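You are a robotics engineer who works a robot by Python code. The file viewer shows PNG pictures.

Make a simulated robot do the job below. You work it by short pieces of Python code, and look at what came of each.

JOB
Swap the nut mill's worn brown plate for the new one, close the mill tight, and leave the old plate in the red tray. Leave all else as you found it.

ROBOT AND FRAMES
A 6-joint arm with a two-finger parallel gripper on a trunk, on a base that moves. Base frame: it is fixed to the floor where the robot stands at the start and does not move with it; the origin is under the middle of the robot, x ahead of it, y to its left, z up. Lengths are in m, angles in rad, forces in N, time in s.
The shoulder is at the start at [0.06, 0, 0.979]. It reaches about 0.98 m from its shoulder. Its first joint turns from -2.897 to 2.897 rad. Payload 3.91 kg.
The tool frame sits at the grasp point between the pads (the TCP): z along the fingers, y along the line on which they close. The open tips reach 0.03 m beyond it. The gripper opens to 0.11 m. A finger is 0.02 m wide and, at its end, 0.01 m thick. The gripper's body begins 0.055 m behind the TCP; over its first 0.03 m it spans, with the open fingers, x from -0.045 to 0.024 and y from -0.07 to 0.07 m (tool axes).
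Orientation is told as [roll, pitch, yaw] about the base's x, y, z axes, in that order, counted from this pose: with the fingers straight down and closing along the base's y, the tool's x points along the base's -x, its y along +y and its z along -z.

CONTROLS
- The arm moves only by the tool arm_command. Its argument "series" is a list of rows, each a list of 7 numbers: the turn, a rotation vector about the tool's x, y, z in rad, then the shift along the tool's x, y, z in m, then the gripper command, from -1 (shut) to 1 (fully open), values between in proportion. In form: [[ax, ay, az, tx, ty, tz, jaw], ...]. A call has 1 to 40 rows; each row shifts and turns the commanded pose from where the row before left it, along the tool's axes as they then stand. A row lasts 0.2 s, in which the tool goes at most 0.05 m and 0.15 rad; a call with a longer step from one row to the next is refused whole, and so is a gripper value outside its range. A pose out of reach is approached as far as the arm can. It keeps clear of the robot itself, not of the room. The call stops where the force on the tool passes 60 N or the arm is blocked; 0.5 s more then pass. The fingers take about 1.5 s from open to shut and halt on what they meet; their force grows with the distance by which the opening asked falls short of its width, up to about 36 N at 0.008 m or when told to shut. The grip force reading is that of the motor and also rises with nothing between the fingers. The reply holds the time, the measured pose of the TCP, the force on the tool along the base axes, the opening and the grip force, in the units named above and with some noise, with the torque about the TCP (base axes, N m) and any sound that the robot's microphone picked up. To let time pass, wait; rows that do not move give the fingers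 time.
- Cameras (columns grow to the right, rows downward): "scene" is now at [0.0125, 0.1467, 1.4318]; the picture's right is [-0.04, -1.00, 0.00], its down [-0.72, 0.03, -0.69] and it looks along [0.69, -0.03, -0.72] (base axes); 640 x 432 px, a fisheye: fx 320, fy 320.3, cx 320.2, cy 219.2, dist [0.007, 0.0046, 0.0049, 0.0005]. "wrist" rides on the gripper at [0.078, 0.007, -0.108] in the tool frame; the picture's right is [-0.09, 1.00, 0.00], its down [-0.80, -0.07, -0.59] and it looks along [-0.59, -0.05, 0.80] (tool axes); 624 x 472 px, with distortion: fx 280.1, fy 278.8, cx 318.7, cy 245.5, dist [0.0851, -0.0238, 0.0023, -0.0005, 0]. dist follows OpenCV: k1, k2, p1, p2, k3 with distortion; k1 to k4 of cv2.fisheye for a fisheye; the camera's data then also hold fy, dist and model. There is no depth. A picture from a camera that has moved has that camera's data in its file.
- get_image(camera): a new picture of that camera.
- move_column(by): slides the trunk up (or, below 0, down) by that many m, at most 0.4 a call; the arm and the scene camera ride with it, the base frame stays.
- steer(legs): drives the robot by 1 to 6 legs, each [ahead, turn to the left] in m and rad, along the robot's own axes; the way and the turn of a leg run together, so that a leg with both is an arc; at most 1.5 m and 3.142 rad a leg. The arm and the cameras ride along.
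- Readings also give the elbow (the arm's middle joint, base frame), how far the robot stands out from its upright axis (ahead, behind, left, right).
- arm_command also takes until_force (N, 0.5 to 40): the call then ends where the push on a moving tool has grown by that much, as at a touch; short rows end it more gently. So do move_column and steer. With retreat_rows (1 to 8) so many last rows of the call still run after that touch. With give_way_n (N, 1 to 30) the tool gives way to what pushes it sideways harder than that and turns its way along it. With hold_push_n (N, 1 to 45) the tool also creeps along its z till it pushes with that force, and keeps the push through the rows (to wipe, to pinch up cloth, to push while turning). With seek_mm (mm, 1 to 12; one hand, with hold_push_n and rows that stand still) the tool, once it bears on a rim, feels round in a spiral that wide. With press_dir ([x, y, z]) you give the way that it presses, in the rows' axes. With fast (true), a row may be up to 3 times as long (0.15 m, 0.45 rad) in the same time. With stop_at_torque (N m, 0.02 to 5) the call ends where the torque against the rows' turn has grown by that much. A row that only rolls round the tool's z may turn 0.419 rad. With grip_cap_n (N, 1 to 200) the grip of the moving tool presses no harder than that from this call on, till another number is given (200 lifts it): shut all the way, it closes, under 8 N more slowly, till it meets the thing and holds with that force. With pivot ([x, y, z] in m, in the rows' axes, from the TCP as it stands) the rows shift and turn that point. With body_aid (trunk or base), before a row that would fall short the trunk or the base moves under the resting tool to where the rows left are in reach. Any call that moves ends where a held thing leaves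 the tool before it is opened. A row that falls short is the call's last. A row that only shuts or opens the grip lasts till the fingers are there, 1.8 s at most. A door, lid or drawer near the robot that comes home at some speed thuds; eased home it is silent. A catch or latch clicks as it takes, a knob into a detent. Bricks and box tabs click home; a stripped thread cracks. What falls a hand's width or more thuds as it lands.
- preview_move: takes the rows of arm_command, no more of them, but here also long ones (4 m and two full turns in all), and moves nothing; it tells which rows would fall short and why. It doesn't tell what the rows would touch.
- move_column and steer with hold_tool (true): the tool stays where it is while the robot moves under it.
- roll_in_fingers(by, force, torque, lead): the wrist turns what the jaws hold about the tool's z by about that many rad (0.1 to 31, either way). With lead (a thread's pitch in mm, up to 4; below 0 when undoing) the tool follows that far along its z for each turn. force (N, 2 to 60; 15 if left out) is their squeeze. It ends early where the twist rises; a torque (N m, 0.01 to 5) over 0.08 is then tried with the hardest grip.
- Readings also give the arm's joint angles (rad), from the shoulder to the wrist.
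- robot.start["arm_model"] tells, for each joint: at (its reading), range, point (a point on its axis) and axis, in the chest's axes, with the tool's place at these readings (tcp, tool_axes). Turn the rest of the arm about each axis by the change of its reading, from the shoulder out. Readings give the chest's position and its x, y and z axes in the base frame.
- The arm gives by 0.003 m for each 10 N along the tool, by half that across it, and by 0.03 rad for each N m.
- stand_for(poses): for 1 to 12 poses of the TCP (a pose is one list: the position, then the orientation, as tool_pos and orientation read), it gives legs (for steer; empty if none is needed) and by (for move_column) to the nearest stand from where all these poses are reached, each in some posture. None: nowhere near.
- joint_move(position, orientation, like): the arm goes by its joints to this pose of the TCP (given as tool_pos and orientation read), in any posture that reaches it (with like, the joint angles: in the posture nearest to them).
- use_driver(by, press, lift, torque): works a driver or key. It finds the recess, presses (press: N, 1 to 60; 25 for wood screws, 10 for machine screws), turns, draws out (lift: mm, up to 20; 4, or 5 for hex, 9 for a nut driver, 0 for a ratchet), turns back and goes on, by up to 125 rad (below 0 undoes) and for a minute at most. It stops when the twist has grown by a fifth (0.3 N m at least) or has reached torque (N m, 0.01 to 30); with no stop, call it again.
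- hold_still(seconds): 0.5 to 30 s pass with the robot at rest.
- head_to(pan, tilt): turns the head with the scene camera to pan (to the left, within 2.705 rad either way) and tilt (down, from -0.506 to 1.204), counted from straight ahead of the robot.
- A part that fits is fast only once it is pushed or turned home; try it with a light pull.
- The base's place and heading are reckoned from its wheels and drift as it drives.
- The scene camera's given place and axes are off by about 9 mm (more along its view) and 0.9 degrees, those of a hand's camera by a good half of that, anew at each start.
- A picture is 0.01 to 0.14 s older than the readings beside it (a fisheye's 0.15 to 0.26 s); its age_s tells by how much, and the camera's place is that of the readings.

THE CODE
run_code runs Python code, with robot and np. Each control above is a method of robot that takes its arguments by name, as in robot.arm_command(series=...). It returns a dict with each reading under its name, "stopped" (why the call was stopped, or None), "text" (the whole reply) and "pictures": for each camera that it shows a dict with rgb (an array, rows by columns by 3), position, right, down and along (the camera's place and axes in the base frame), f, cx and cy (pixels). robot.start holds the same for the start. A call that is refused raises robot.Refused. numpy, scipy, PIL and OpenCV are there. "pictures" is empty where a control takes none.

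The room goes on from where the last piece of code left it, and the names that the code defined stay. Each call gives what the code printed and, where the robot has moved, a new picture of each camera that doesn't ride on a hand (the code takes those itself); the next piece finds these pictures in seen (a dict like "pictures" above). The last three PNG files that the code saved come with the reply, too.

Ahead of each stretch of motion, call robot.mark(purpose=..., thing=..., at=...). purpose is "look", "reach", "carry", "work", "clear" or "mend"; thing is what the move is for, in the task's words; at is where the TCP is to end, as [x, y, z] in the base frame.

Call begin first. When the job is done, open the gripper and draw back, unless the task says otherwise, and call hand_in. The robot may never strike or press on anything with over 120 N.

Request:
begin()

```text
The code runs in /workdir/runs/start0.
t: 0.0
tool_pos: [0.3859, -0.1377, 1.1233]
orientation: [0.0, 0.001, 0.0]
contact_force: [-0.4, -0.5, 0.0]
moment: [0.0, 0.01, -0.01]
finger_gap: 0.11
grip_force: 0.0
joint angles: [0.4, -0.127, 0.0, 1.941, 0.0, 1.33, -0.4]
elbow: [0.0483, 0.0063, 1.3819]
trunk travel left (down, up): [-0.404, 0.206]
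robot x, y, heading: [-0.0023, 0.0018, 0.003]
stands out: [0.438, 0.26, 0.263, 0.263]
chest position: [0.0006, 0.0002, 0.9799]
chest axes: [[1.0, 0.0, 0.0], [0.0, 1.0, 0.0], [0.0, 0.0, 1.0]]
head pan, tilt: [-0.037, 0.808]
at 0 s; pictures: scene
```

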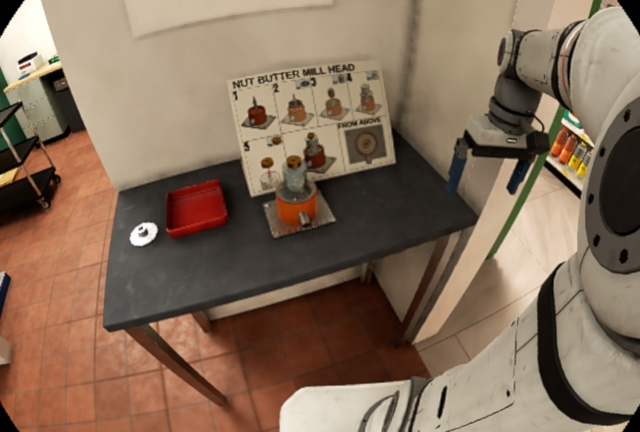

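```python
from PIL import Image
import cv2
print(robot.start.keys())
print(robot.start["arm_model"])
r=robot.get_image(camera="scene")
p=r["pictures"]["scene"]
print({k:v for k,v in p.items() if k!='rgb'})
def crop(p,box,s,name):
    im=Image.fromarray(p['rgb']).crop(box)
    im=im.resize((int(im.width*s),int(im.height*s)),Image.LANCZOS); im.save(name)
crop(p,(215,50,415,250),5,'a.png')
crop(p,(100,150,350,270),5,'b.png')
w=robot.get_image(camera="wrist")["pictures"]["wrist"]
print({k:v for k,v in w.items() if k!='rgb'})
Image.fromarray(w['rgb']).save('c.png')
```

```text
dict_keys(['stopped', 'text', 't', 'tool_pos', 'orientation', 'contact_force', 'moment', 'finger_gap', 'grip_force', 'joint angles', 'elbow', 'trunk travel left (down, up)', 'robot x, y, heading', 'stands out', 'chest position', 'chest axes', 'head pan, tilt', 'pictures', 'arm_model'])
{'at': [0.40003, -0.12828, 0.0, 1.94028, 0.0, 1.32959, -0.40003], 'range': [[-2.86234, 2.86234], [-1.46608, 2.05949], [0.0, 0.0], [0.03491, 2.56563], [-2.86234, 2.86234], [-2.00713, 2.00713], [-3.00197, 3.00197]], 'point': [[0.06, 0.0, -0.1598], [0.06, 0.0, 0.0002], [0.0458, 0.006, 0.1192], [0.0474, 0.0053, 0.4017], [0.1616, -0.043, 0.4101], [0.3866, -0.1381, 0.35], [0.3866, -0.1381, 0.28]], 'axis': [[0.0, 0.0, -1.0], [0.3895, 0.921, 0.0], [0.0, 0.0, 0.0], [0.3895, 0.921, 0.0], [0.8944, -0.3782, -0.2389], [0.3895, 0.921, 0.0], [-0.0001, 0.0, -1.0]], 'slides': [False, False, False, False, False, False, False], 'tcp': [0.3866, -0.1381, 0.145], 'tool_axes': [[-1.0, 0.0, 0.0001], [0.0, 1.0, 0.0], [-0.0001, 0.0, -1.0]]}
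{'position': array([0.0125, 0.1467, 1.4318]), 'right': array([-0.0371, -0.9993,  0.    ]), 'down': array([-0.7227,  0.0268, -0.6906]), 'along': array([ 0.6901, -0.0257, -0.7232]), 'f': 320.0, 'cx': 320.2, 'cy': 219.2, 'fy': 320.3, 'dist': array([0.007 , 0.0046, 0.0049, 0.0005]), 'model': 'fisheye', 'age_s': 0.185}
{'position': array([ 0.3098, -0.1332,  1.2333]), 'right': array([ 8.780e-02,  9.961e-01, -4.000e-04]), 'down': array([ 0.8008, -0.0704,  0.5949]), 'along': array([ 0.5925, -0.0526, -0.8039]), 'f': 280.1, 'cx': 318.7, 'cy': 245.5, 'fy': 278.8, 'dist': array([ 0.0851, -0.0238,  0.0023, -0.0005,  0.    ]), 'model': 'radial', 'age_s': 0.106}
at 0 s; pictures: a.png, b.png, c.png
```

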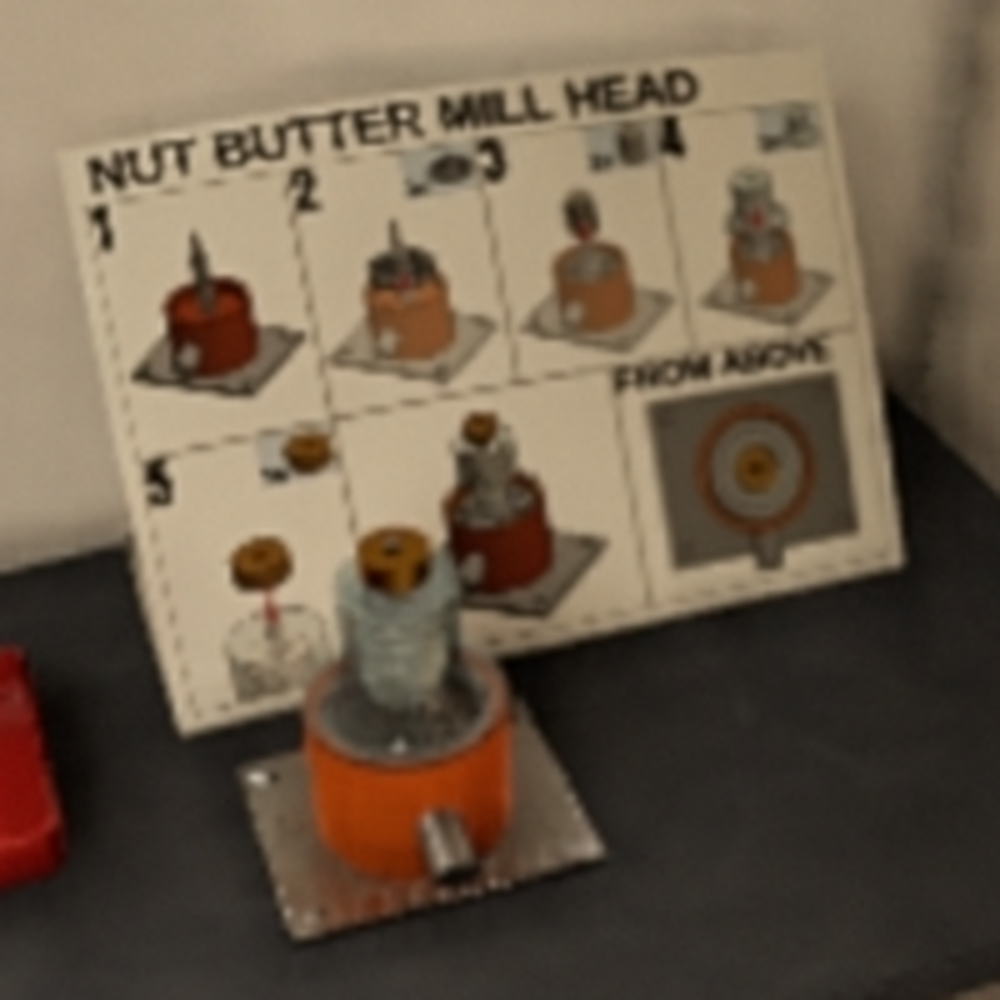

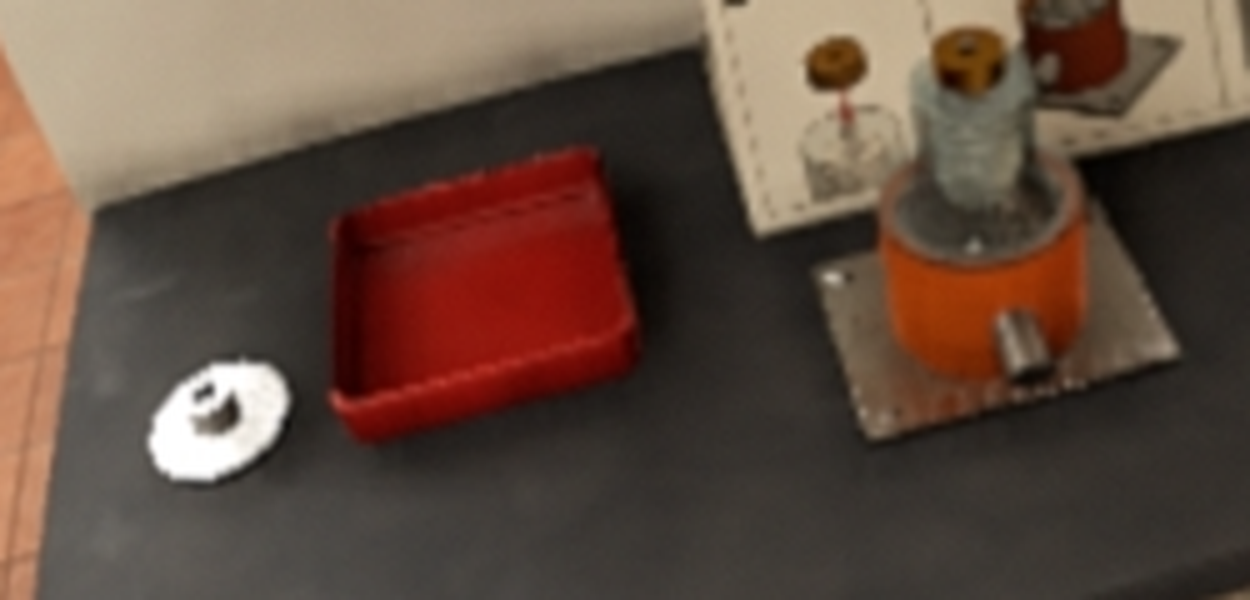

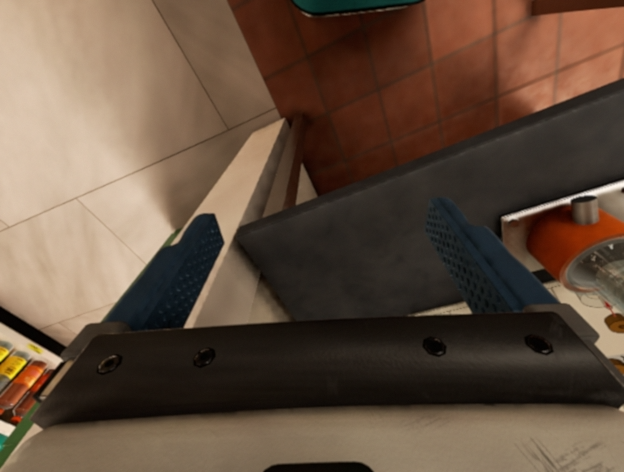

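```python
from scipy.spatial.transform import Rotation as Rot
def K(p): return np.array([[p['f'],0,p['cx']],[0,p['fy'],p['cy']],[0,0,1.]])
def Rc(p): 
    M=np.array([p['right'],p['down'],p['along']]).T
    u,s,vt=np.linalg.svd(M); return u@vt
def ray(p,uv):
    pts=np.array(uv,float).reshape(-1,1,2)
    if p['model']=='fisheye': n=cv2.fisheye.undistortPoints(pts,K(p),np.array(p['dist'],float).reshape(4,1))
    else: n=cv2.undistortPointsIter(pts,K(p),np.array(p['dist'],float),None,None,(3,100,1e-9))
    n=n.reshape(-1,2); d=np.c_[n,np.ones(len(n))]@Rc(p).T
    d/=np.linalg.norm(d,axis=1)[:,None]
    return d[0] if np.ndim(uv)==1 else d
def proj(p,X):
    X=np.array(X,float); c=(X.reshape(-1,3)-p['position'])@Rc(p)
    if p['model']=='fisheye': o,_=cv2.fisheye.projectPoints(c.reshape(-1,1,3),np.zeros(3),np.zeros(3),K(p),np.array(p['dist'],float).reshape(4,1))
    else: o,_=cv2.projectPoints(c.reshape(-1,1,3),np.zeros(3),np.zeros(3),K(p),np.array(p['dist'],float))
    o=o.reshape(-1,2); return o[0] if X.ndim==1 else o
def onz(p,uv,z):
    d=ray(p,uv); t=(z-p['position'][2])/d[...,2]
    return p['position']+d*np.asarray(t)[...,None]
def tri(obs):
    A=np.zeros((3,3));b=np.zeros(3)
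    for p,uv in obs:
        d=ray(p,uv);M=np.eye(3)-np.outer(d,d);A+=M;b+=M@p['position']
    X=np.linalg.solve(A,b)
    return X,[np.round(proj(p,X)-np.array(uv),1) for p,uv in obs]
def snap(cam,n=6):
    ps=[robot.get_image(camera=cam)["pictures"][cam] for i in range(n)]
    p=dict(ps[-1]); p['rgb']=np.mean([q['rgb'].astype(float) for q in ps],0).round().astype(np.uint8)
    for k in ('position','right','down','along'): p[k]=np.mean([q[k] for q in ps],0)
    return p
from PIL import ImageDraw
def crop(p,box,s,name,grid=20,pts=None,gamma=1.0):
    a=p['rgb']
    if gamma!=1: a=(255*(a/255.)**gamma).astype(np.uint8)
    im=Image.fromarray(a).crop(box)
    im=im.resize((int(im.width*s),int(im.height*s)),Image.BICUBIC)
    d=ImageDraw.Draw(im)
    if grid:
        for x in range((box[0]//grid+1)*grid,box[2],grid):
            X=(x+.5-box[0])*s; d.line([X,0,X,8],fill=(0,255,255)); d.text((X+2,8),str(x),fill=(0,255,255))
        for y in range((box[1]//grid+1)*grid,box[3],grid):
            Y=(y+.5-box[1])*s; d.line([0,Y,8,Y],fill=(0,255,255)); d.text((10,Y-4),str(y),fill=(0,255,255))
    if pts is not None:
        for u,v in np.reshape(pts,(-1,2)):
            X=(u+.5-box[0])*s;Y=(v+.5-box[1])*s; d.ellipse([X-1.2,Y-1.2,X+1.2,Y+1.2],fill=(0,255,0))
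    im.save(name)
np.set_printoptions(precision=4,suppress=True)
S0=snap('scene',10);W0=snap('wrist')
crop(S0,(240,130,500,270),4.5,'a.png')
crop(W0,(480,160,624,340),5,'b.png')
crop(S0,(215,50,415,200),6,'c.png',grid=0)
```

```text
at 0 s; pictures: a.png, b.png, c.png
```

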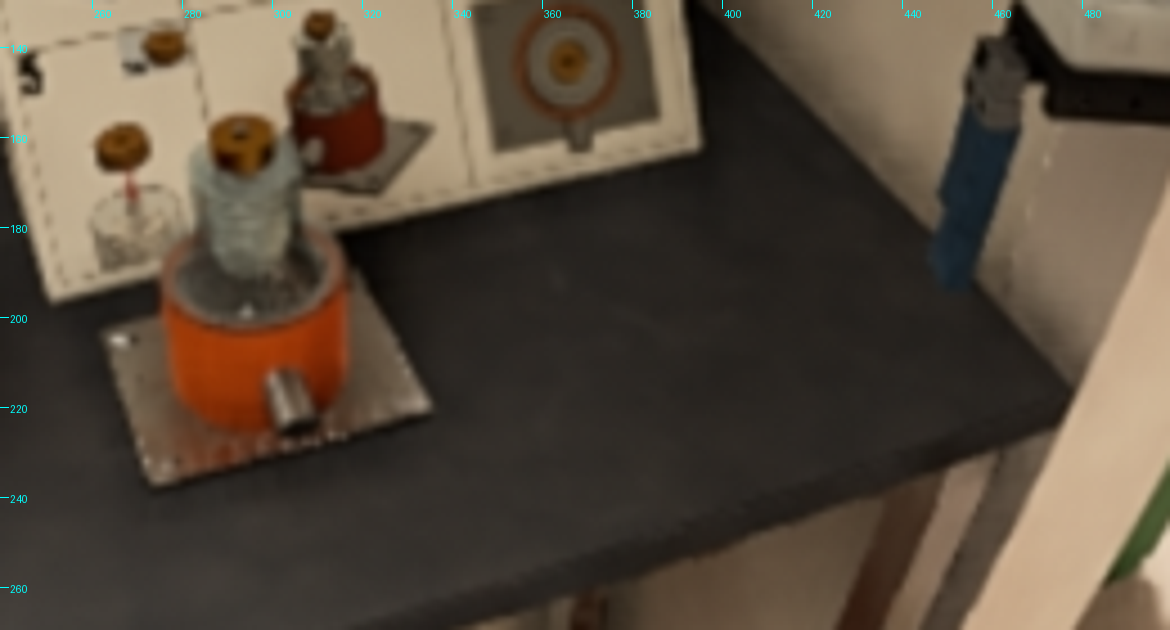

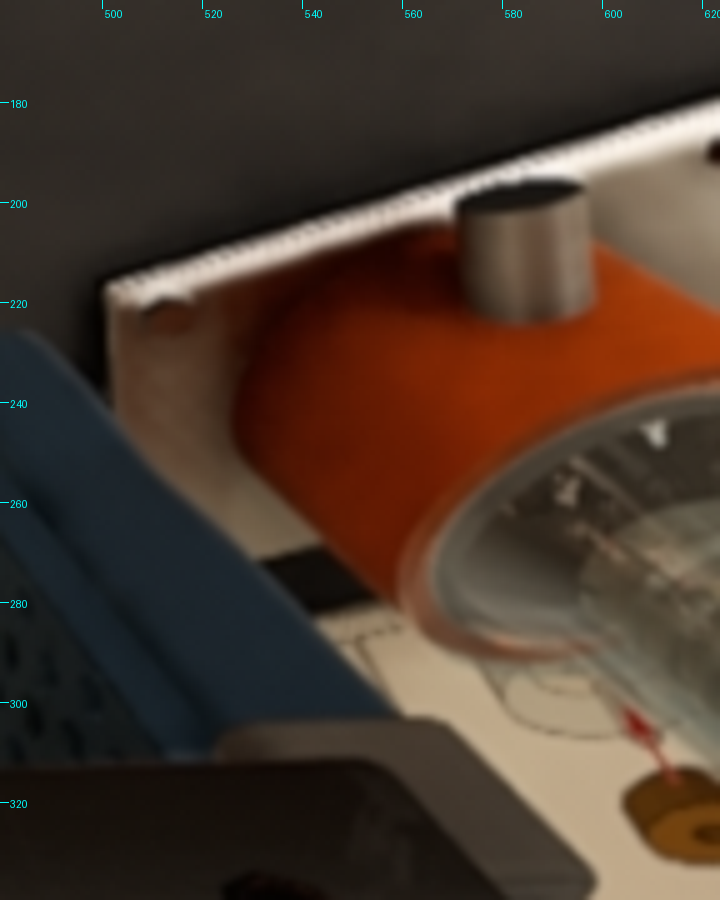

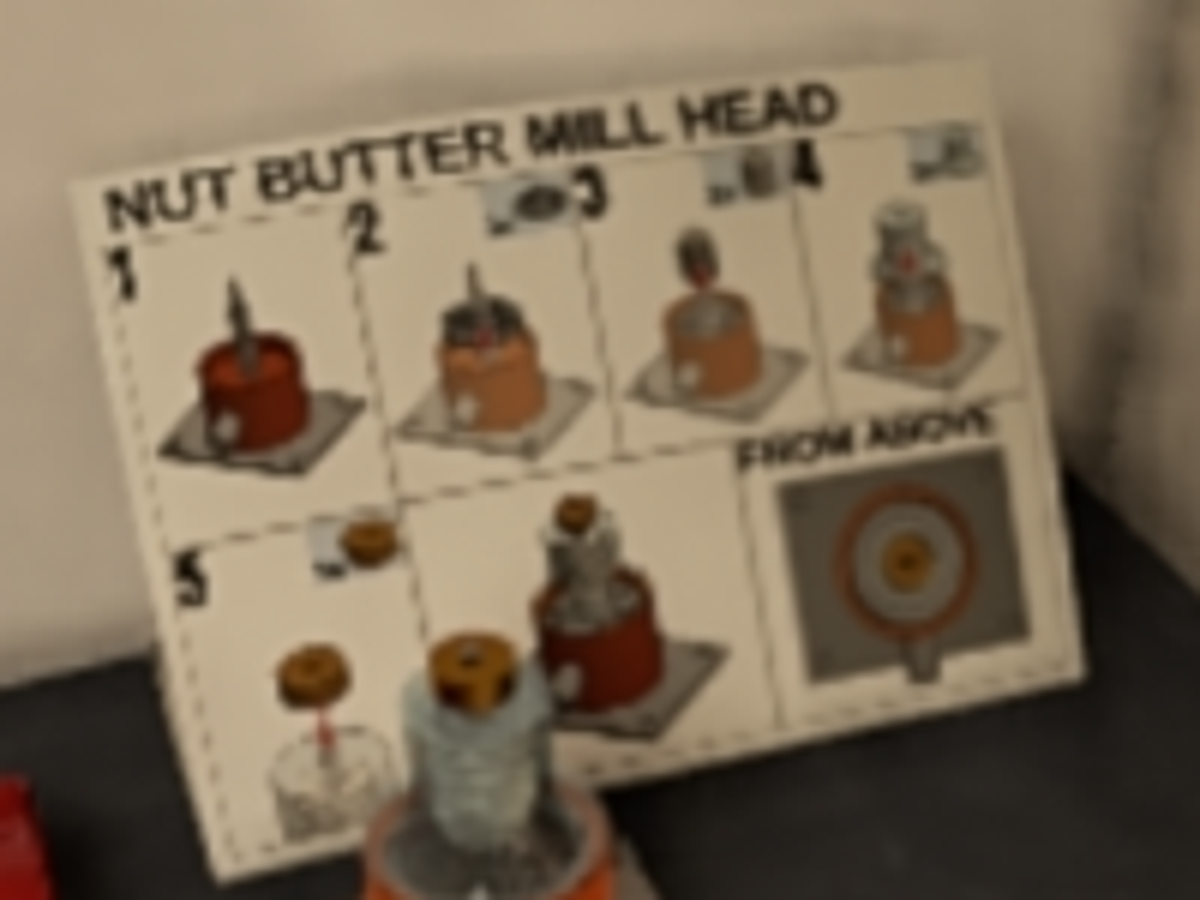

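```python
print('base corner',tri([(S0,(335.5,221)),(W0,(501,217))]))
print('spout',tri([(S0,(305.5,222.5)),(W0,(583.5,198))]))
print('table corner',tri([(S0,(479,217)),(W0,(240,231))]))
print('card nut',tri([(S0,(266.7,160.5)),(W0,(621,326))]))
for z in (0.88,0.9,0.92):
  print(z)
  for n,uv in dict(plate=(143.5,234),trayFL=(171,238),trayFR=(227,224),tFL=(103,326),tBL=(118,191),tFR=(479,217),cardL=(250.5,196),cardR=(395,162),b1=(335.5,221),b2=(273.5,238),b3=(262,204)).items():
    print(n,onz(S0,uv,z))
```

```text
base corner (array([0.5275, 0.0934, 0.8925]), [array([-0.7, -2.3]), array([-1.7, -3.8])])
spout (array([0.4952, 0.1617, 0.9198]), [array([-0.3, -1. ]), array([-0.9, -1.7])])
table corner (array([ 0.5093, -0.2628,  0.9093]), [array([-1.5, -1.5]), array([-2.8, -2.8])])
card nut (array([0.6814, 0.2587, 0.9601]), [array([-0.1, -1.9]), array([-1.5, -3.7])])
0.88
plate [0.504  0.5757 0.88  ]
trayFL [0.4895 0.491  0.88  ]
trayFR [0.5314 0.3528 0.88  ]
tFL [0.2444 0.5976 0.88  ]
tBL [0.6808 0.7396 0.88  ]
tFR [ 0.5316 -0.288   0.88  ]
cardL [0.6294 0.3058 0.88  ]
cardR [ 0.7658 -0.1041  0.88  ]
b1 [0.5318 0.0911 0.88  ]
b2 [0.4839 0.2355 0.88  ]
b3 [0.5976 0.2722 0.88  ]
0.9
plate [0.4861 0.5601 0.9   ]
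trayFL [0.4723 0.4785 0.9   ]
trayFR [0.5126 0.3454 0.9   ]
tFL [0.236  0.5812 0.9   ]
tBL [0.6566 0.7181 0.9   ]
tFR [ 0.5128 -0.2722  0.9   ]
cardL [0.607 0.3   0.9  ]
cardR [ 0.7385 -0.095   0.9   ]
b1 [0.513  0.0931 0.9   ]
b2 [0.4669 0.2323 0.9   ]
b3 [0.5764 0.2676 0.9   ]
0.92
plate [0.4683 0.5446 0.92  ]
trayFL [0.455 0.466 0.92 ]
trayFR [0.4938 0.3379 0.92  ]
tFL [0.2276 0.5649 0.92  ]
tBL [0.6324 0.6966 0.92  ]
tFR [ 0.494  -0.2565  0.92  ]
cardL [0.5847 0.2943 0.92  ]
cardR [ 0.7112 -0.0859  0.92  ]
b1 [0.4942 0.0951 0.92  ]
b2 [0.4498 0.2291 0.92  ]
b3 [0.5551 0.2631 0.92  ]
at 0 s; pictures: none, as the robot has not moved
```

```python
for z in (1.0,1.02,1.04,1.06,1.08): print(z,onz(S0,(293,158.5),z))
for z in (0.94,0.95,0.96,0.97,0.98): print(z,onz(S0,(296,190.5),z),onz(S0,(275.5,192),z),onz(S0,(316.5,189),z))
for z in (1.1,1.13,1.16): print(z,onz(S0,(226.5,80),z),onz(S0,(380,59.5),z))
R0=np.diag([-1.,1,-1])
def Rof(o): return Rot.from_euler('xyz',o).as_matrix()@R0
last=robot.start
def rows_path(P,Rs,J):
    rows=[]
    for i in range(1,len(P)):
        rv=Rot.from_matrix(Rs[i-1].T@Rs[i]).as_rotvec()
        t=Rs[i-1].T@(P[i]-P[i-1])
        rows.append([*map(float,rv),*map(float,t),float(J[i])])
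    return rows
print(robot.stand_for(poses=[[0.555,0.181,1.2,0,0,0.32],[0.555,0.181,0.95,0,0,0.32],[0.495,0.568,0.92,0,0,0.9],[0.495,0.568,1.02,0,0,0.9],[0.55,0.43,0.95,0,0,0.5]]))
print(robot.get_image(camera='wrist').keys())
```

```text
1.0 [0.6211 0.1872 1.    ]
1.02 [0.5929 0.1853 1.02  ]
1.04 [0.5647 0.1834 1.04  ]
1.06 [0.5365 0.1815 1.06  ]
1.08 [0.5084 0.1797 1.08  ]
0.94 [0.5764 0.1823 0.94  ] [0.5733 0.2303 0.94  ] [0.5798 0.1343 0.94  ]
0.95 [0.565  0.1816 0.95  ] [0.5619 0.2286 0.95  ] [0.5683 0.1345 0.95  ]
0.96 [0.5535 0.1808 0.96  ] [0.5505 0.2269 0.96  ] [0.5567 0.1348 0.96  ]
0.97 [0.542  0.1801 0.97  ] [0.5391 0.2252 0.97  ] [0.5452 0.135  0.97  ]
0.98 [0.5306 0.1794 0.98  ] [0.5277 0.2235 0.98  ] [0.5337 0.1353 0.98  ]
1.1 [0.8965 0.3858 1.1   ] [ 1.0564 -0.0915  1.1   ]
1.13 [0.8166 0.3642 1.13  ] [ 0.962 -0.07   1.13 ]
1.16 [0.7366 0.3426 1.16  ] [ 0.8676 -0.0484  1.16  ]
{'stopped': None, 'text': 'legs: [[0.0, 1.107], [0.1677, 0.0], [0.0, -1.107]]\nby: 0.0', 'legs': [[0.0, 1.107], [0.1677, 0.0], [0.0, -1.107]], 'by': 0.0, 'pictures': {}}
dict_keys(['stopped', 'text', 'taken', 'pictures'])
at 0 s; pictures: scene
```

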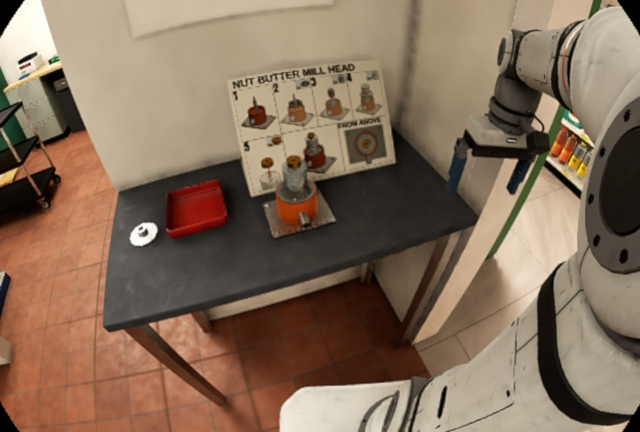

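```python
AM=robot.start['arm_model']
def fk(q,chest=np.array([0.0006,0.0002,0.9799])):
    T=np.eye(4)
    for i in range(7):
        a=np.array(AM['axis'][i],float)
        if np.linalg.norm(a)<.5: continue
        a/=np.linalg.norm(a); R=Rot.from_rotvec(a*(q[i]-AM['at'][i])).as_matrix(); pt=np.array(AM['point'][i])
        M=np.eye(4);M[:3,:3]=R;M[:3,3]=pt-R@pt; T=T@M
    return T[:3,:3]@np.array(AM['tcp'])+T[:3,3]+chest, T[:3,:3]@np.array(AM['tool_axes']).T
from scipy.optimize import least_squares
def ik(p,o,q0=None,chest=np.array([0.0006,0.0002,0.9799])):
    q0=np.array(q0 if q0 is not None else AM['at'])
    def f(q):
        P,R=fk(q,chest); return np.r_[P-p,0.3*Rot.from_matrix(R.T@Rof(o)).as_rotvec(),q[2]]
    s=least_squares(f,q0); return s.x,np.abs(s.fun).max()
def prev(p,o):
    rows=rows_path([np.array(last['tool_pos']),np.array(p)],[Rof(last['orientation']),Rof(o)],[1,1])
    return robot.preview_move(series=rows)['text']
for ps in [[0.555,0.181,1.2,0,0,0.32],[0.555,0.181,0.95,0,0,0.32],[0.495,0.568,0.92,0,0,0.9],[0.495,0.568,1.02,0,0,0.9],[0.55,0.43,0.95,0,0,0.5]]:
    print(ps,ik(np.array(ps[:3]),ps[3:]))
    print(robot.stand_for(poses=[ps])['text'])
    print(prev(ps[:3],ps[3:]))
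```

```text
[0.555, 0.181, 1.2, 0, 0, 0.32] (array([-0.3506,  0.312 , -0.    ,  1.2098,  0.    ,  1.6198,  0.0306]), np.float64(2.537178911410365e-09))
legs: []
by: 0.1
every row is in reach
[0.555, 0.181, 0.95, 0, 0, 0.32] (array([-0.3506,  0.4213, -0.    ,  1.74  ,  0.    ,  0.9802,  0.0306]), np.float64(5.404003466935592e-09))
legs: []
by: 0.0
every row is in reach
[0.495, 0.568, 0.92, 0, 0, 0.9] (array([-0.9178,  0.9504,  0.    ,  0.8757,  0.    ,  1.3155,  0.0178]), np.float64(1.7338566804525612e-08))
legs: [[0.0, 0.785], [0.1061, 0.0], [0.0, -0.785]]
by: 0.1
every row is in reach
[0.495, 0.568, 1.02, 0, 0, 0.9] (array([-0.9178,  0.9391,  0.    ,  0.6278,  0.    ,  1.5746,  0.0178]), np.float64(3.84932186126008e-09))
legs: [[0.0, 1.107], [0.1677, 0.0], [0.0, -1.107]]
by: 0.0
every row is in reach
[0.55, 0.43, 0.95, 0, 0, 0.5] (array([-0.7207,  0.7235,  0.    ,  1.2209,  0.    ,  1.1971,  0.2207]), np.float64(1.7742474156534627e-12))
legs: [[0.075, 0.0]]
by: 0.0
every row is in reach
at 0 s; pictures: scene
```

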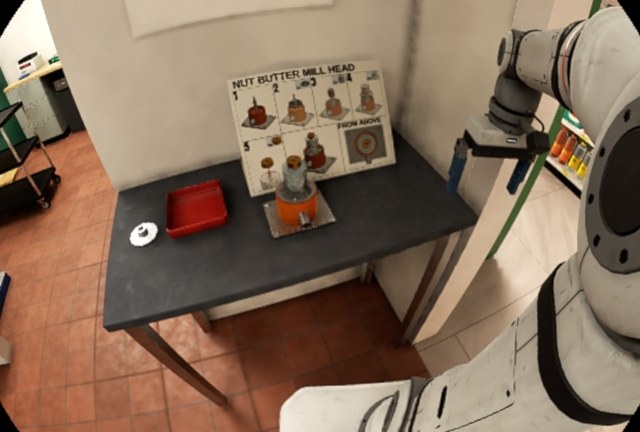

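```python
from scipy.spatial.transform import Slerp
jaw=1.0
def J(gap): return float(np.clip(gap/0.11*2-1,-1,1))
def show(r):
    print({k:r.get(k) for k in ('stopped','t','tool_pos','orientation','contact_force','moment','finger_gap','grip_force')})
    keys=('t:','tool_pos','orientation','contact_force','moment','finger_gap','grip_force','elbow','trunk','robot x','stands','chest','head pan')
    print([l for l in r['text'].split('\n') if not l.startswith(keys)])
def cmd(rows,quiet=False,**kw):
    global last,jaw
    r=robot.arm_command(series=rows,**kw); last=r; jaw=rows[-1][6]
    if not quiet: show(r)
    return r
def plan(way,o=None,j=None,v=0.035,w=0.12,rnd=0.03,start=None):
    p0=np.array(last['tool_pos']) if start is None else np.array(start[0]); Ra=Rof(last['orientation'] if start is None else start[1])
    way=np.array(way,float).reshape(-1,3); W=np.vstack([p0,way])
    pts=[W[0]]
    for i in range(1,len(W)-1):
        a,b,c=W[i-1],W[i],W[i+1]; la,lc=np.linalg.norm(a-b),np.linalg.norm(c-b)
        r_=min(rnd,la*(0.5 if i>1 else 0.9),lc*(0.5 if i<len(W)-2 else 0.9))
        A=b+(a-b)/la*r_;C=b+(c-b)/lc*r_
        for t in np.linspace(0,1,12): pts.append((1-t)**2*A+2*t*(1-t)*b+t*t*C)
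    pts.append(W[-1]); pts=np.array(pts)
    s=np.r_[0,np.cumsum(np.linalg.norm(np.diff(pts,axis=0),axis=1))]; L=s[-1]
    Rb=Ra if o is None else Rof(o); ang=Rot.from_matrix(Ra.T@Rb).magnitude()
    n=int(np.clip(np.ceil(1.3*max(L/v,ang/w)),2,40))
    t=np.linspace(0,1,n+1); u=0.4*t+0.6*(3*t*t-2*t**3)
    P=np.array([np.interp(u*L,s,pts[:,k]) for k in range(3)]).T
    Rs=Slerp([0,1],Rot.from_matrix([Ra,Rb]))(np.clip(u,0,1)).as_matrix()
    return rows_path(P,Rs,[jaw if j is None else j]*(n+1))
def go(way,o=None,j=None,v=0.035,w=0.12,rnd=0.03,start=None,**kw):
    return cmd(plan(way,o,j,v,w,rnd,start),**kw)
WV={}
def wsnap(name,n=6,save=True):
    p=snap('wrist',n); p['tp']=np.array(last['tool_pos']); p['to']=np.array(last['orientation']); p['gap']=last['finger_gap']; WV[name]=p
    if save: crop(p,(0,0,624,360),2,'w.png',grid=50)
    return p
W0['tp']=np.array(last['tool_pos']);W0['to']=np.array(last['orientation']);W0['gap']=.11;WV['0']=W0
robot.mark(purpose="reach",thing="the mill's brass nut",at=[0.555,0.181,1.055])
go([0.48,0.06,1.16],[0,0,0.2],j=J(0.07))
W1=wsnap('1')
```

```text
{'stopped': None, 't': 2.4, 'tool_pos': [0.4788, 0.0597, 1.1593], 'orientation': [-0.001, -0.002, 0.197], 'contact_force': [-0.1, -0.3, 0.0], 'moment': [0.0, -0.01, 0.03], 'finger_gap': 0.07, 'grip_force': 0.1}
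['joint angles: [-0.14, 0.037, 0.0, 1.667, 0.0, 1.436, -0.058]', "joints allow a turn about the tool's z of: [2.967, -2.793]"]
at 2 s; pictures: scene, w.png
```

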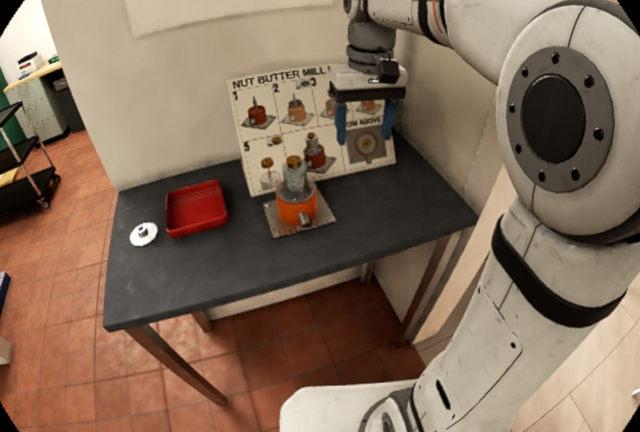

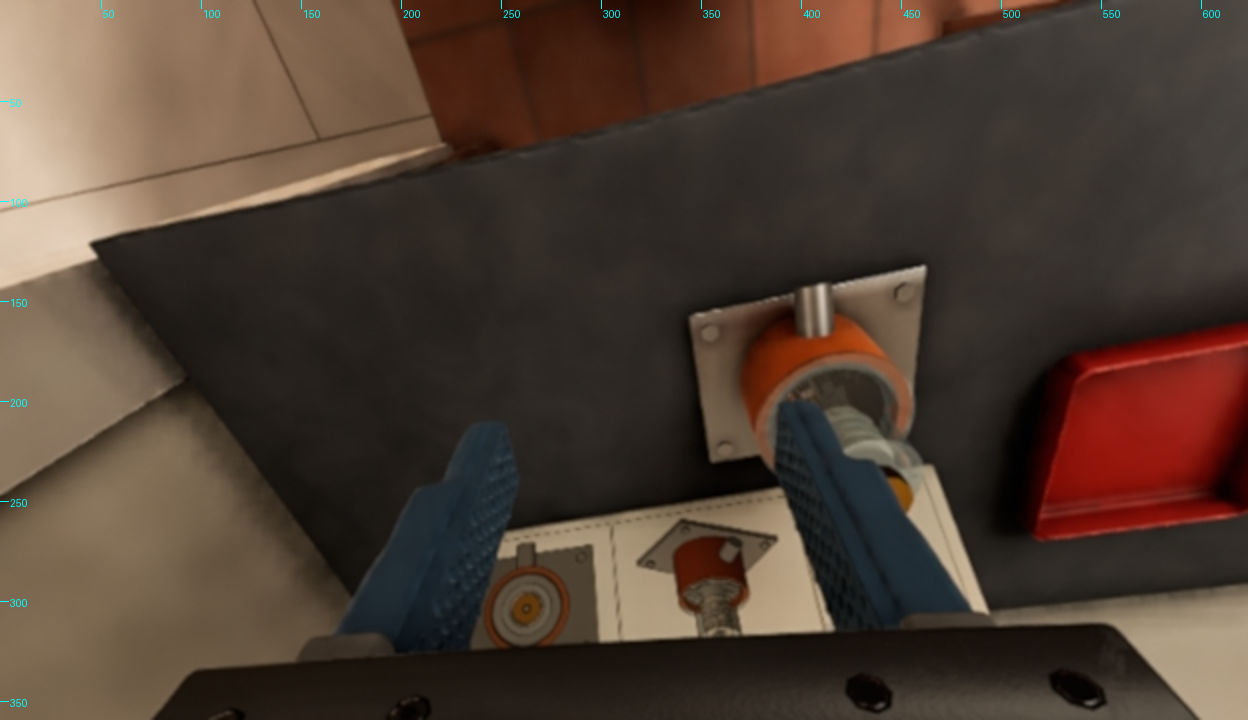

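```python
print(tri([(W0,(501,217)),(W1,(344,156.5))]), tri([(W0,(240,231)),(W1,(45,121.5))]))
go([0.53,0.165,1.125],[0,0,0.32])
W2=wsnap('2')
crop(W2,(230,70,430,300),5,'a.png')
```

```text
(array([0.528 , 0.0953, 0.897 ]), [array([ 1.5, -1.9]), array([-1.4,  1.9])]) (array([ 0.5292, -0.2694,  0.8878]), [array([-0.4,  0.8]), array([ 0.7, -0.9])])
{'stopped': None, 't': 3.8, 'tool_pos': [0.5304, 0.1655, 1.1253], 'orientation': [0.0, 0.006, 0.326], 'contact_force': [0.1, 0.2, 1.0], 'moment': [0.01, 0.0, 0.01], 'finger_gap': 0.07, 'grip_force': 0.0}
['joint angles: [-0.339, 0.234, 0.0, 1.517, 0.0, 1.396, 0.014]', "joints allow a turn about the tool's z of: [2.967, -2.967]"]
at 4 s; pictures: scene, w.png, a.png
```

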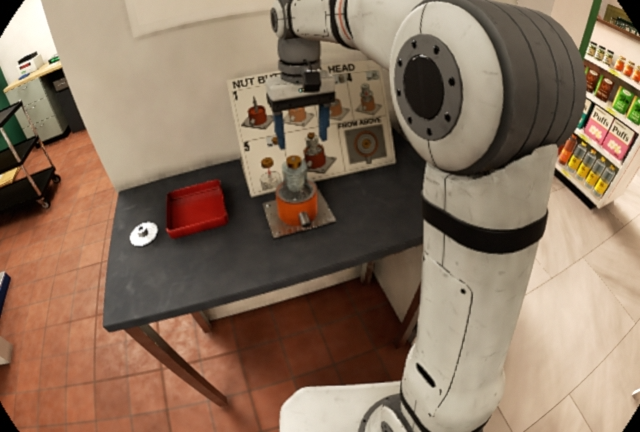

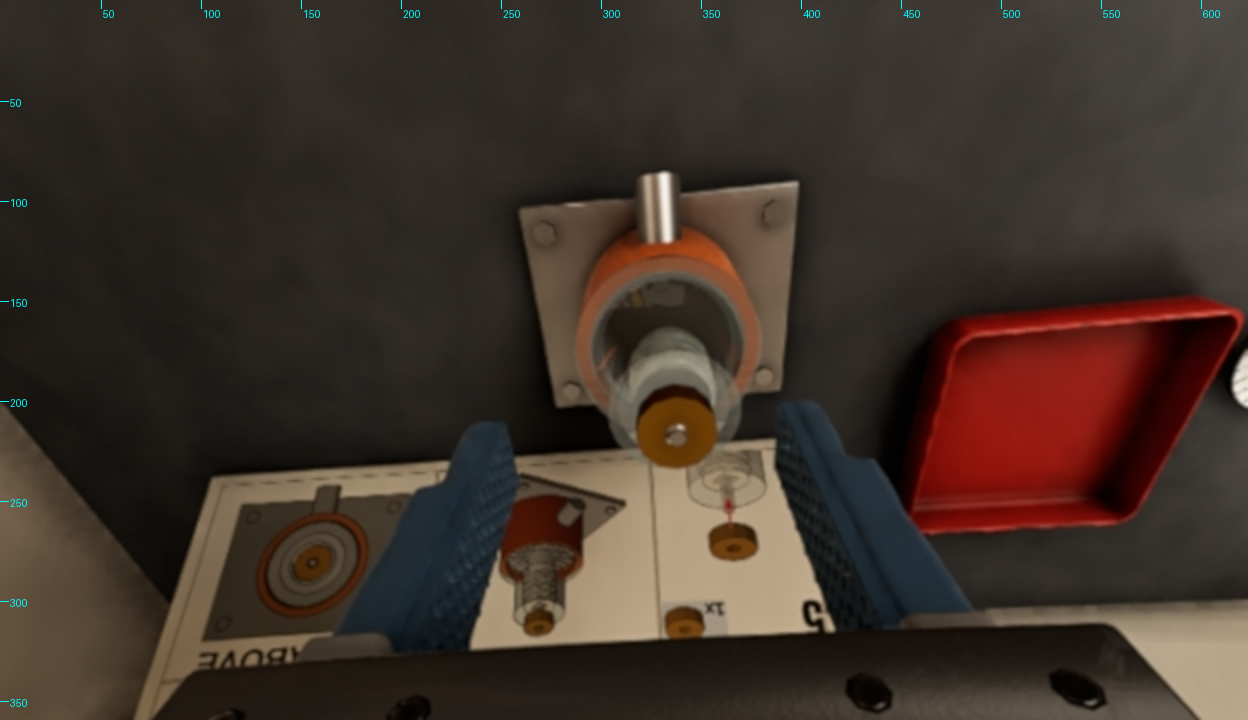

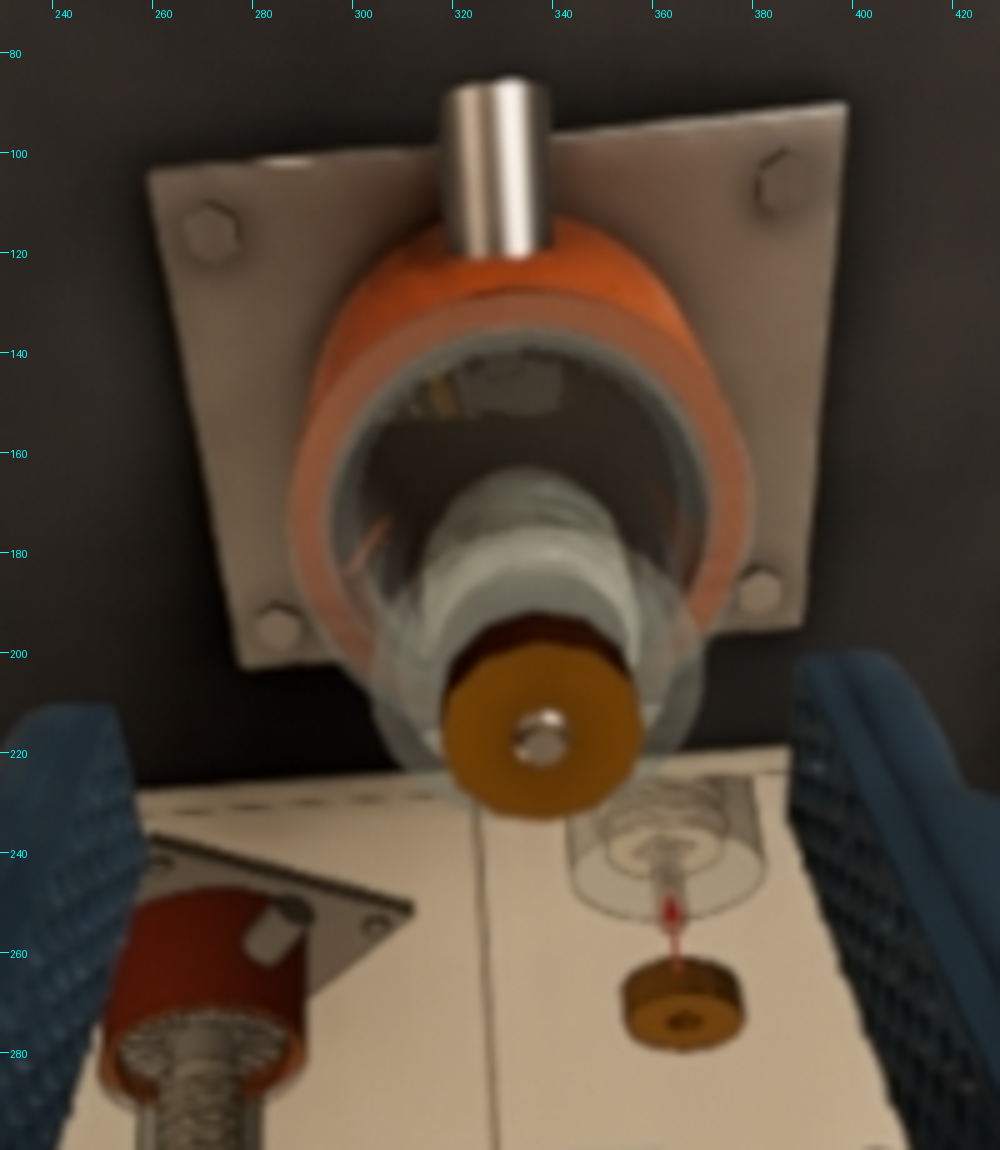

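```python
for i in range(4):
    q=robot.get_image(camera='wrist')['pictures']['wrist']; print(q['position'],q['along'],q['right'])
for k,p in WV.items():
    R=Rof(p['to']); print(k,R.T@(p['position']-p['tp']),(R.T@Rc(p)).T.ravel())
print(fk(last['joint angles'],np.array(last['chest position'])),last['chest position'])
S2=snap('scene')
crop(W1,(330,120,490,280),7,'a.png',grid=10)
crop(S2,(250,100,350,245),8,'b.png',grid=10)
crop(W2,(220,180,420,330),6,'c.png',grid=10,gamma=0.6)
```

```text
[0.4558 0.1465 1.2353] [ 0.5731  0.1393 -0.8076] [-0.2362  0.9717 -0.    ]
[0.4558 0.1465 1.2353] [ 0.5731  0.1393 -0.8076] [-0.2362  0.9717 -0.    ]
[0.4558 0.1465 1.2353] [ 0.5731  0.1393 -0.8076] [-0.2362  0.9717 -0.    ]
[0.4558 0.1465 1.2353] [ 0.5731  0.1393 -0.8076] [-0.2362  0.9717 -0.    ]
0 [ 0.0762  0.0045 -0.1099] [-0.0878  0.9961  0.0003 -0.8002 -0.0704 -0.5956 -0.5933 -0.0526  0.8033]
1 [ 0.0767  0.0045 -0.1096] [-0.0883  0.9961 -0.0016 -0.8019 -0.0721 -0.5931 -0.5909 -0.0511  0.8051]
2 [ 0.0774  0.0059 -0.1095] [-0.0874  0.9962 -0.0005 -0.8009 -0.0706 -0.5946 -0.5924 -0.0516  0.804 ]
(array([0.5313, 0.1661, 1.1262]), array([[-0.9476, -0.3193, -0.0052],
       [-0.3193,  0.9477, -0.0019],
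       [ 0.0055, -0.0001, -1.    ]])) [0.0006, 0.0001, 0.9799]
at 4 s; pictures: a.png, b.png, c.png
```

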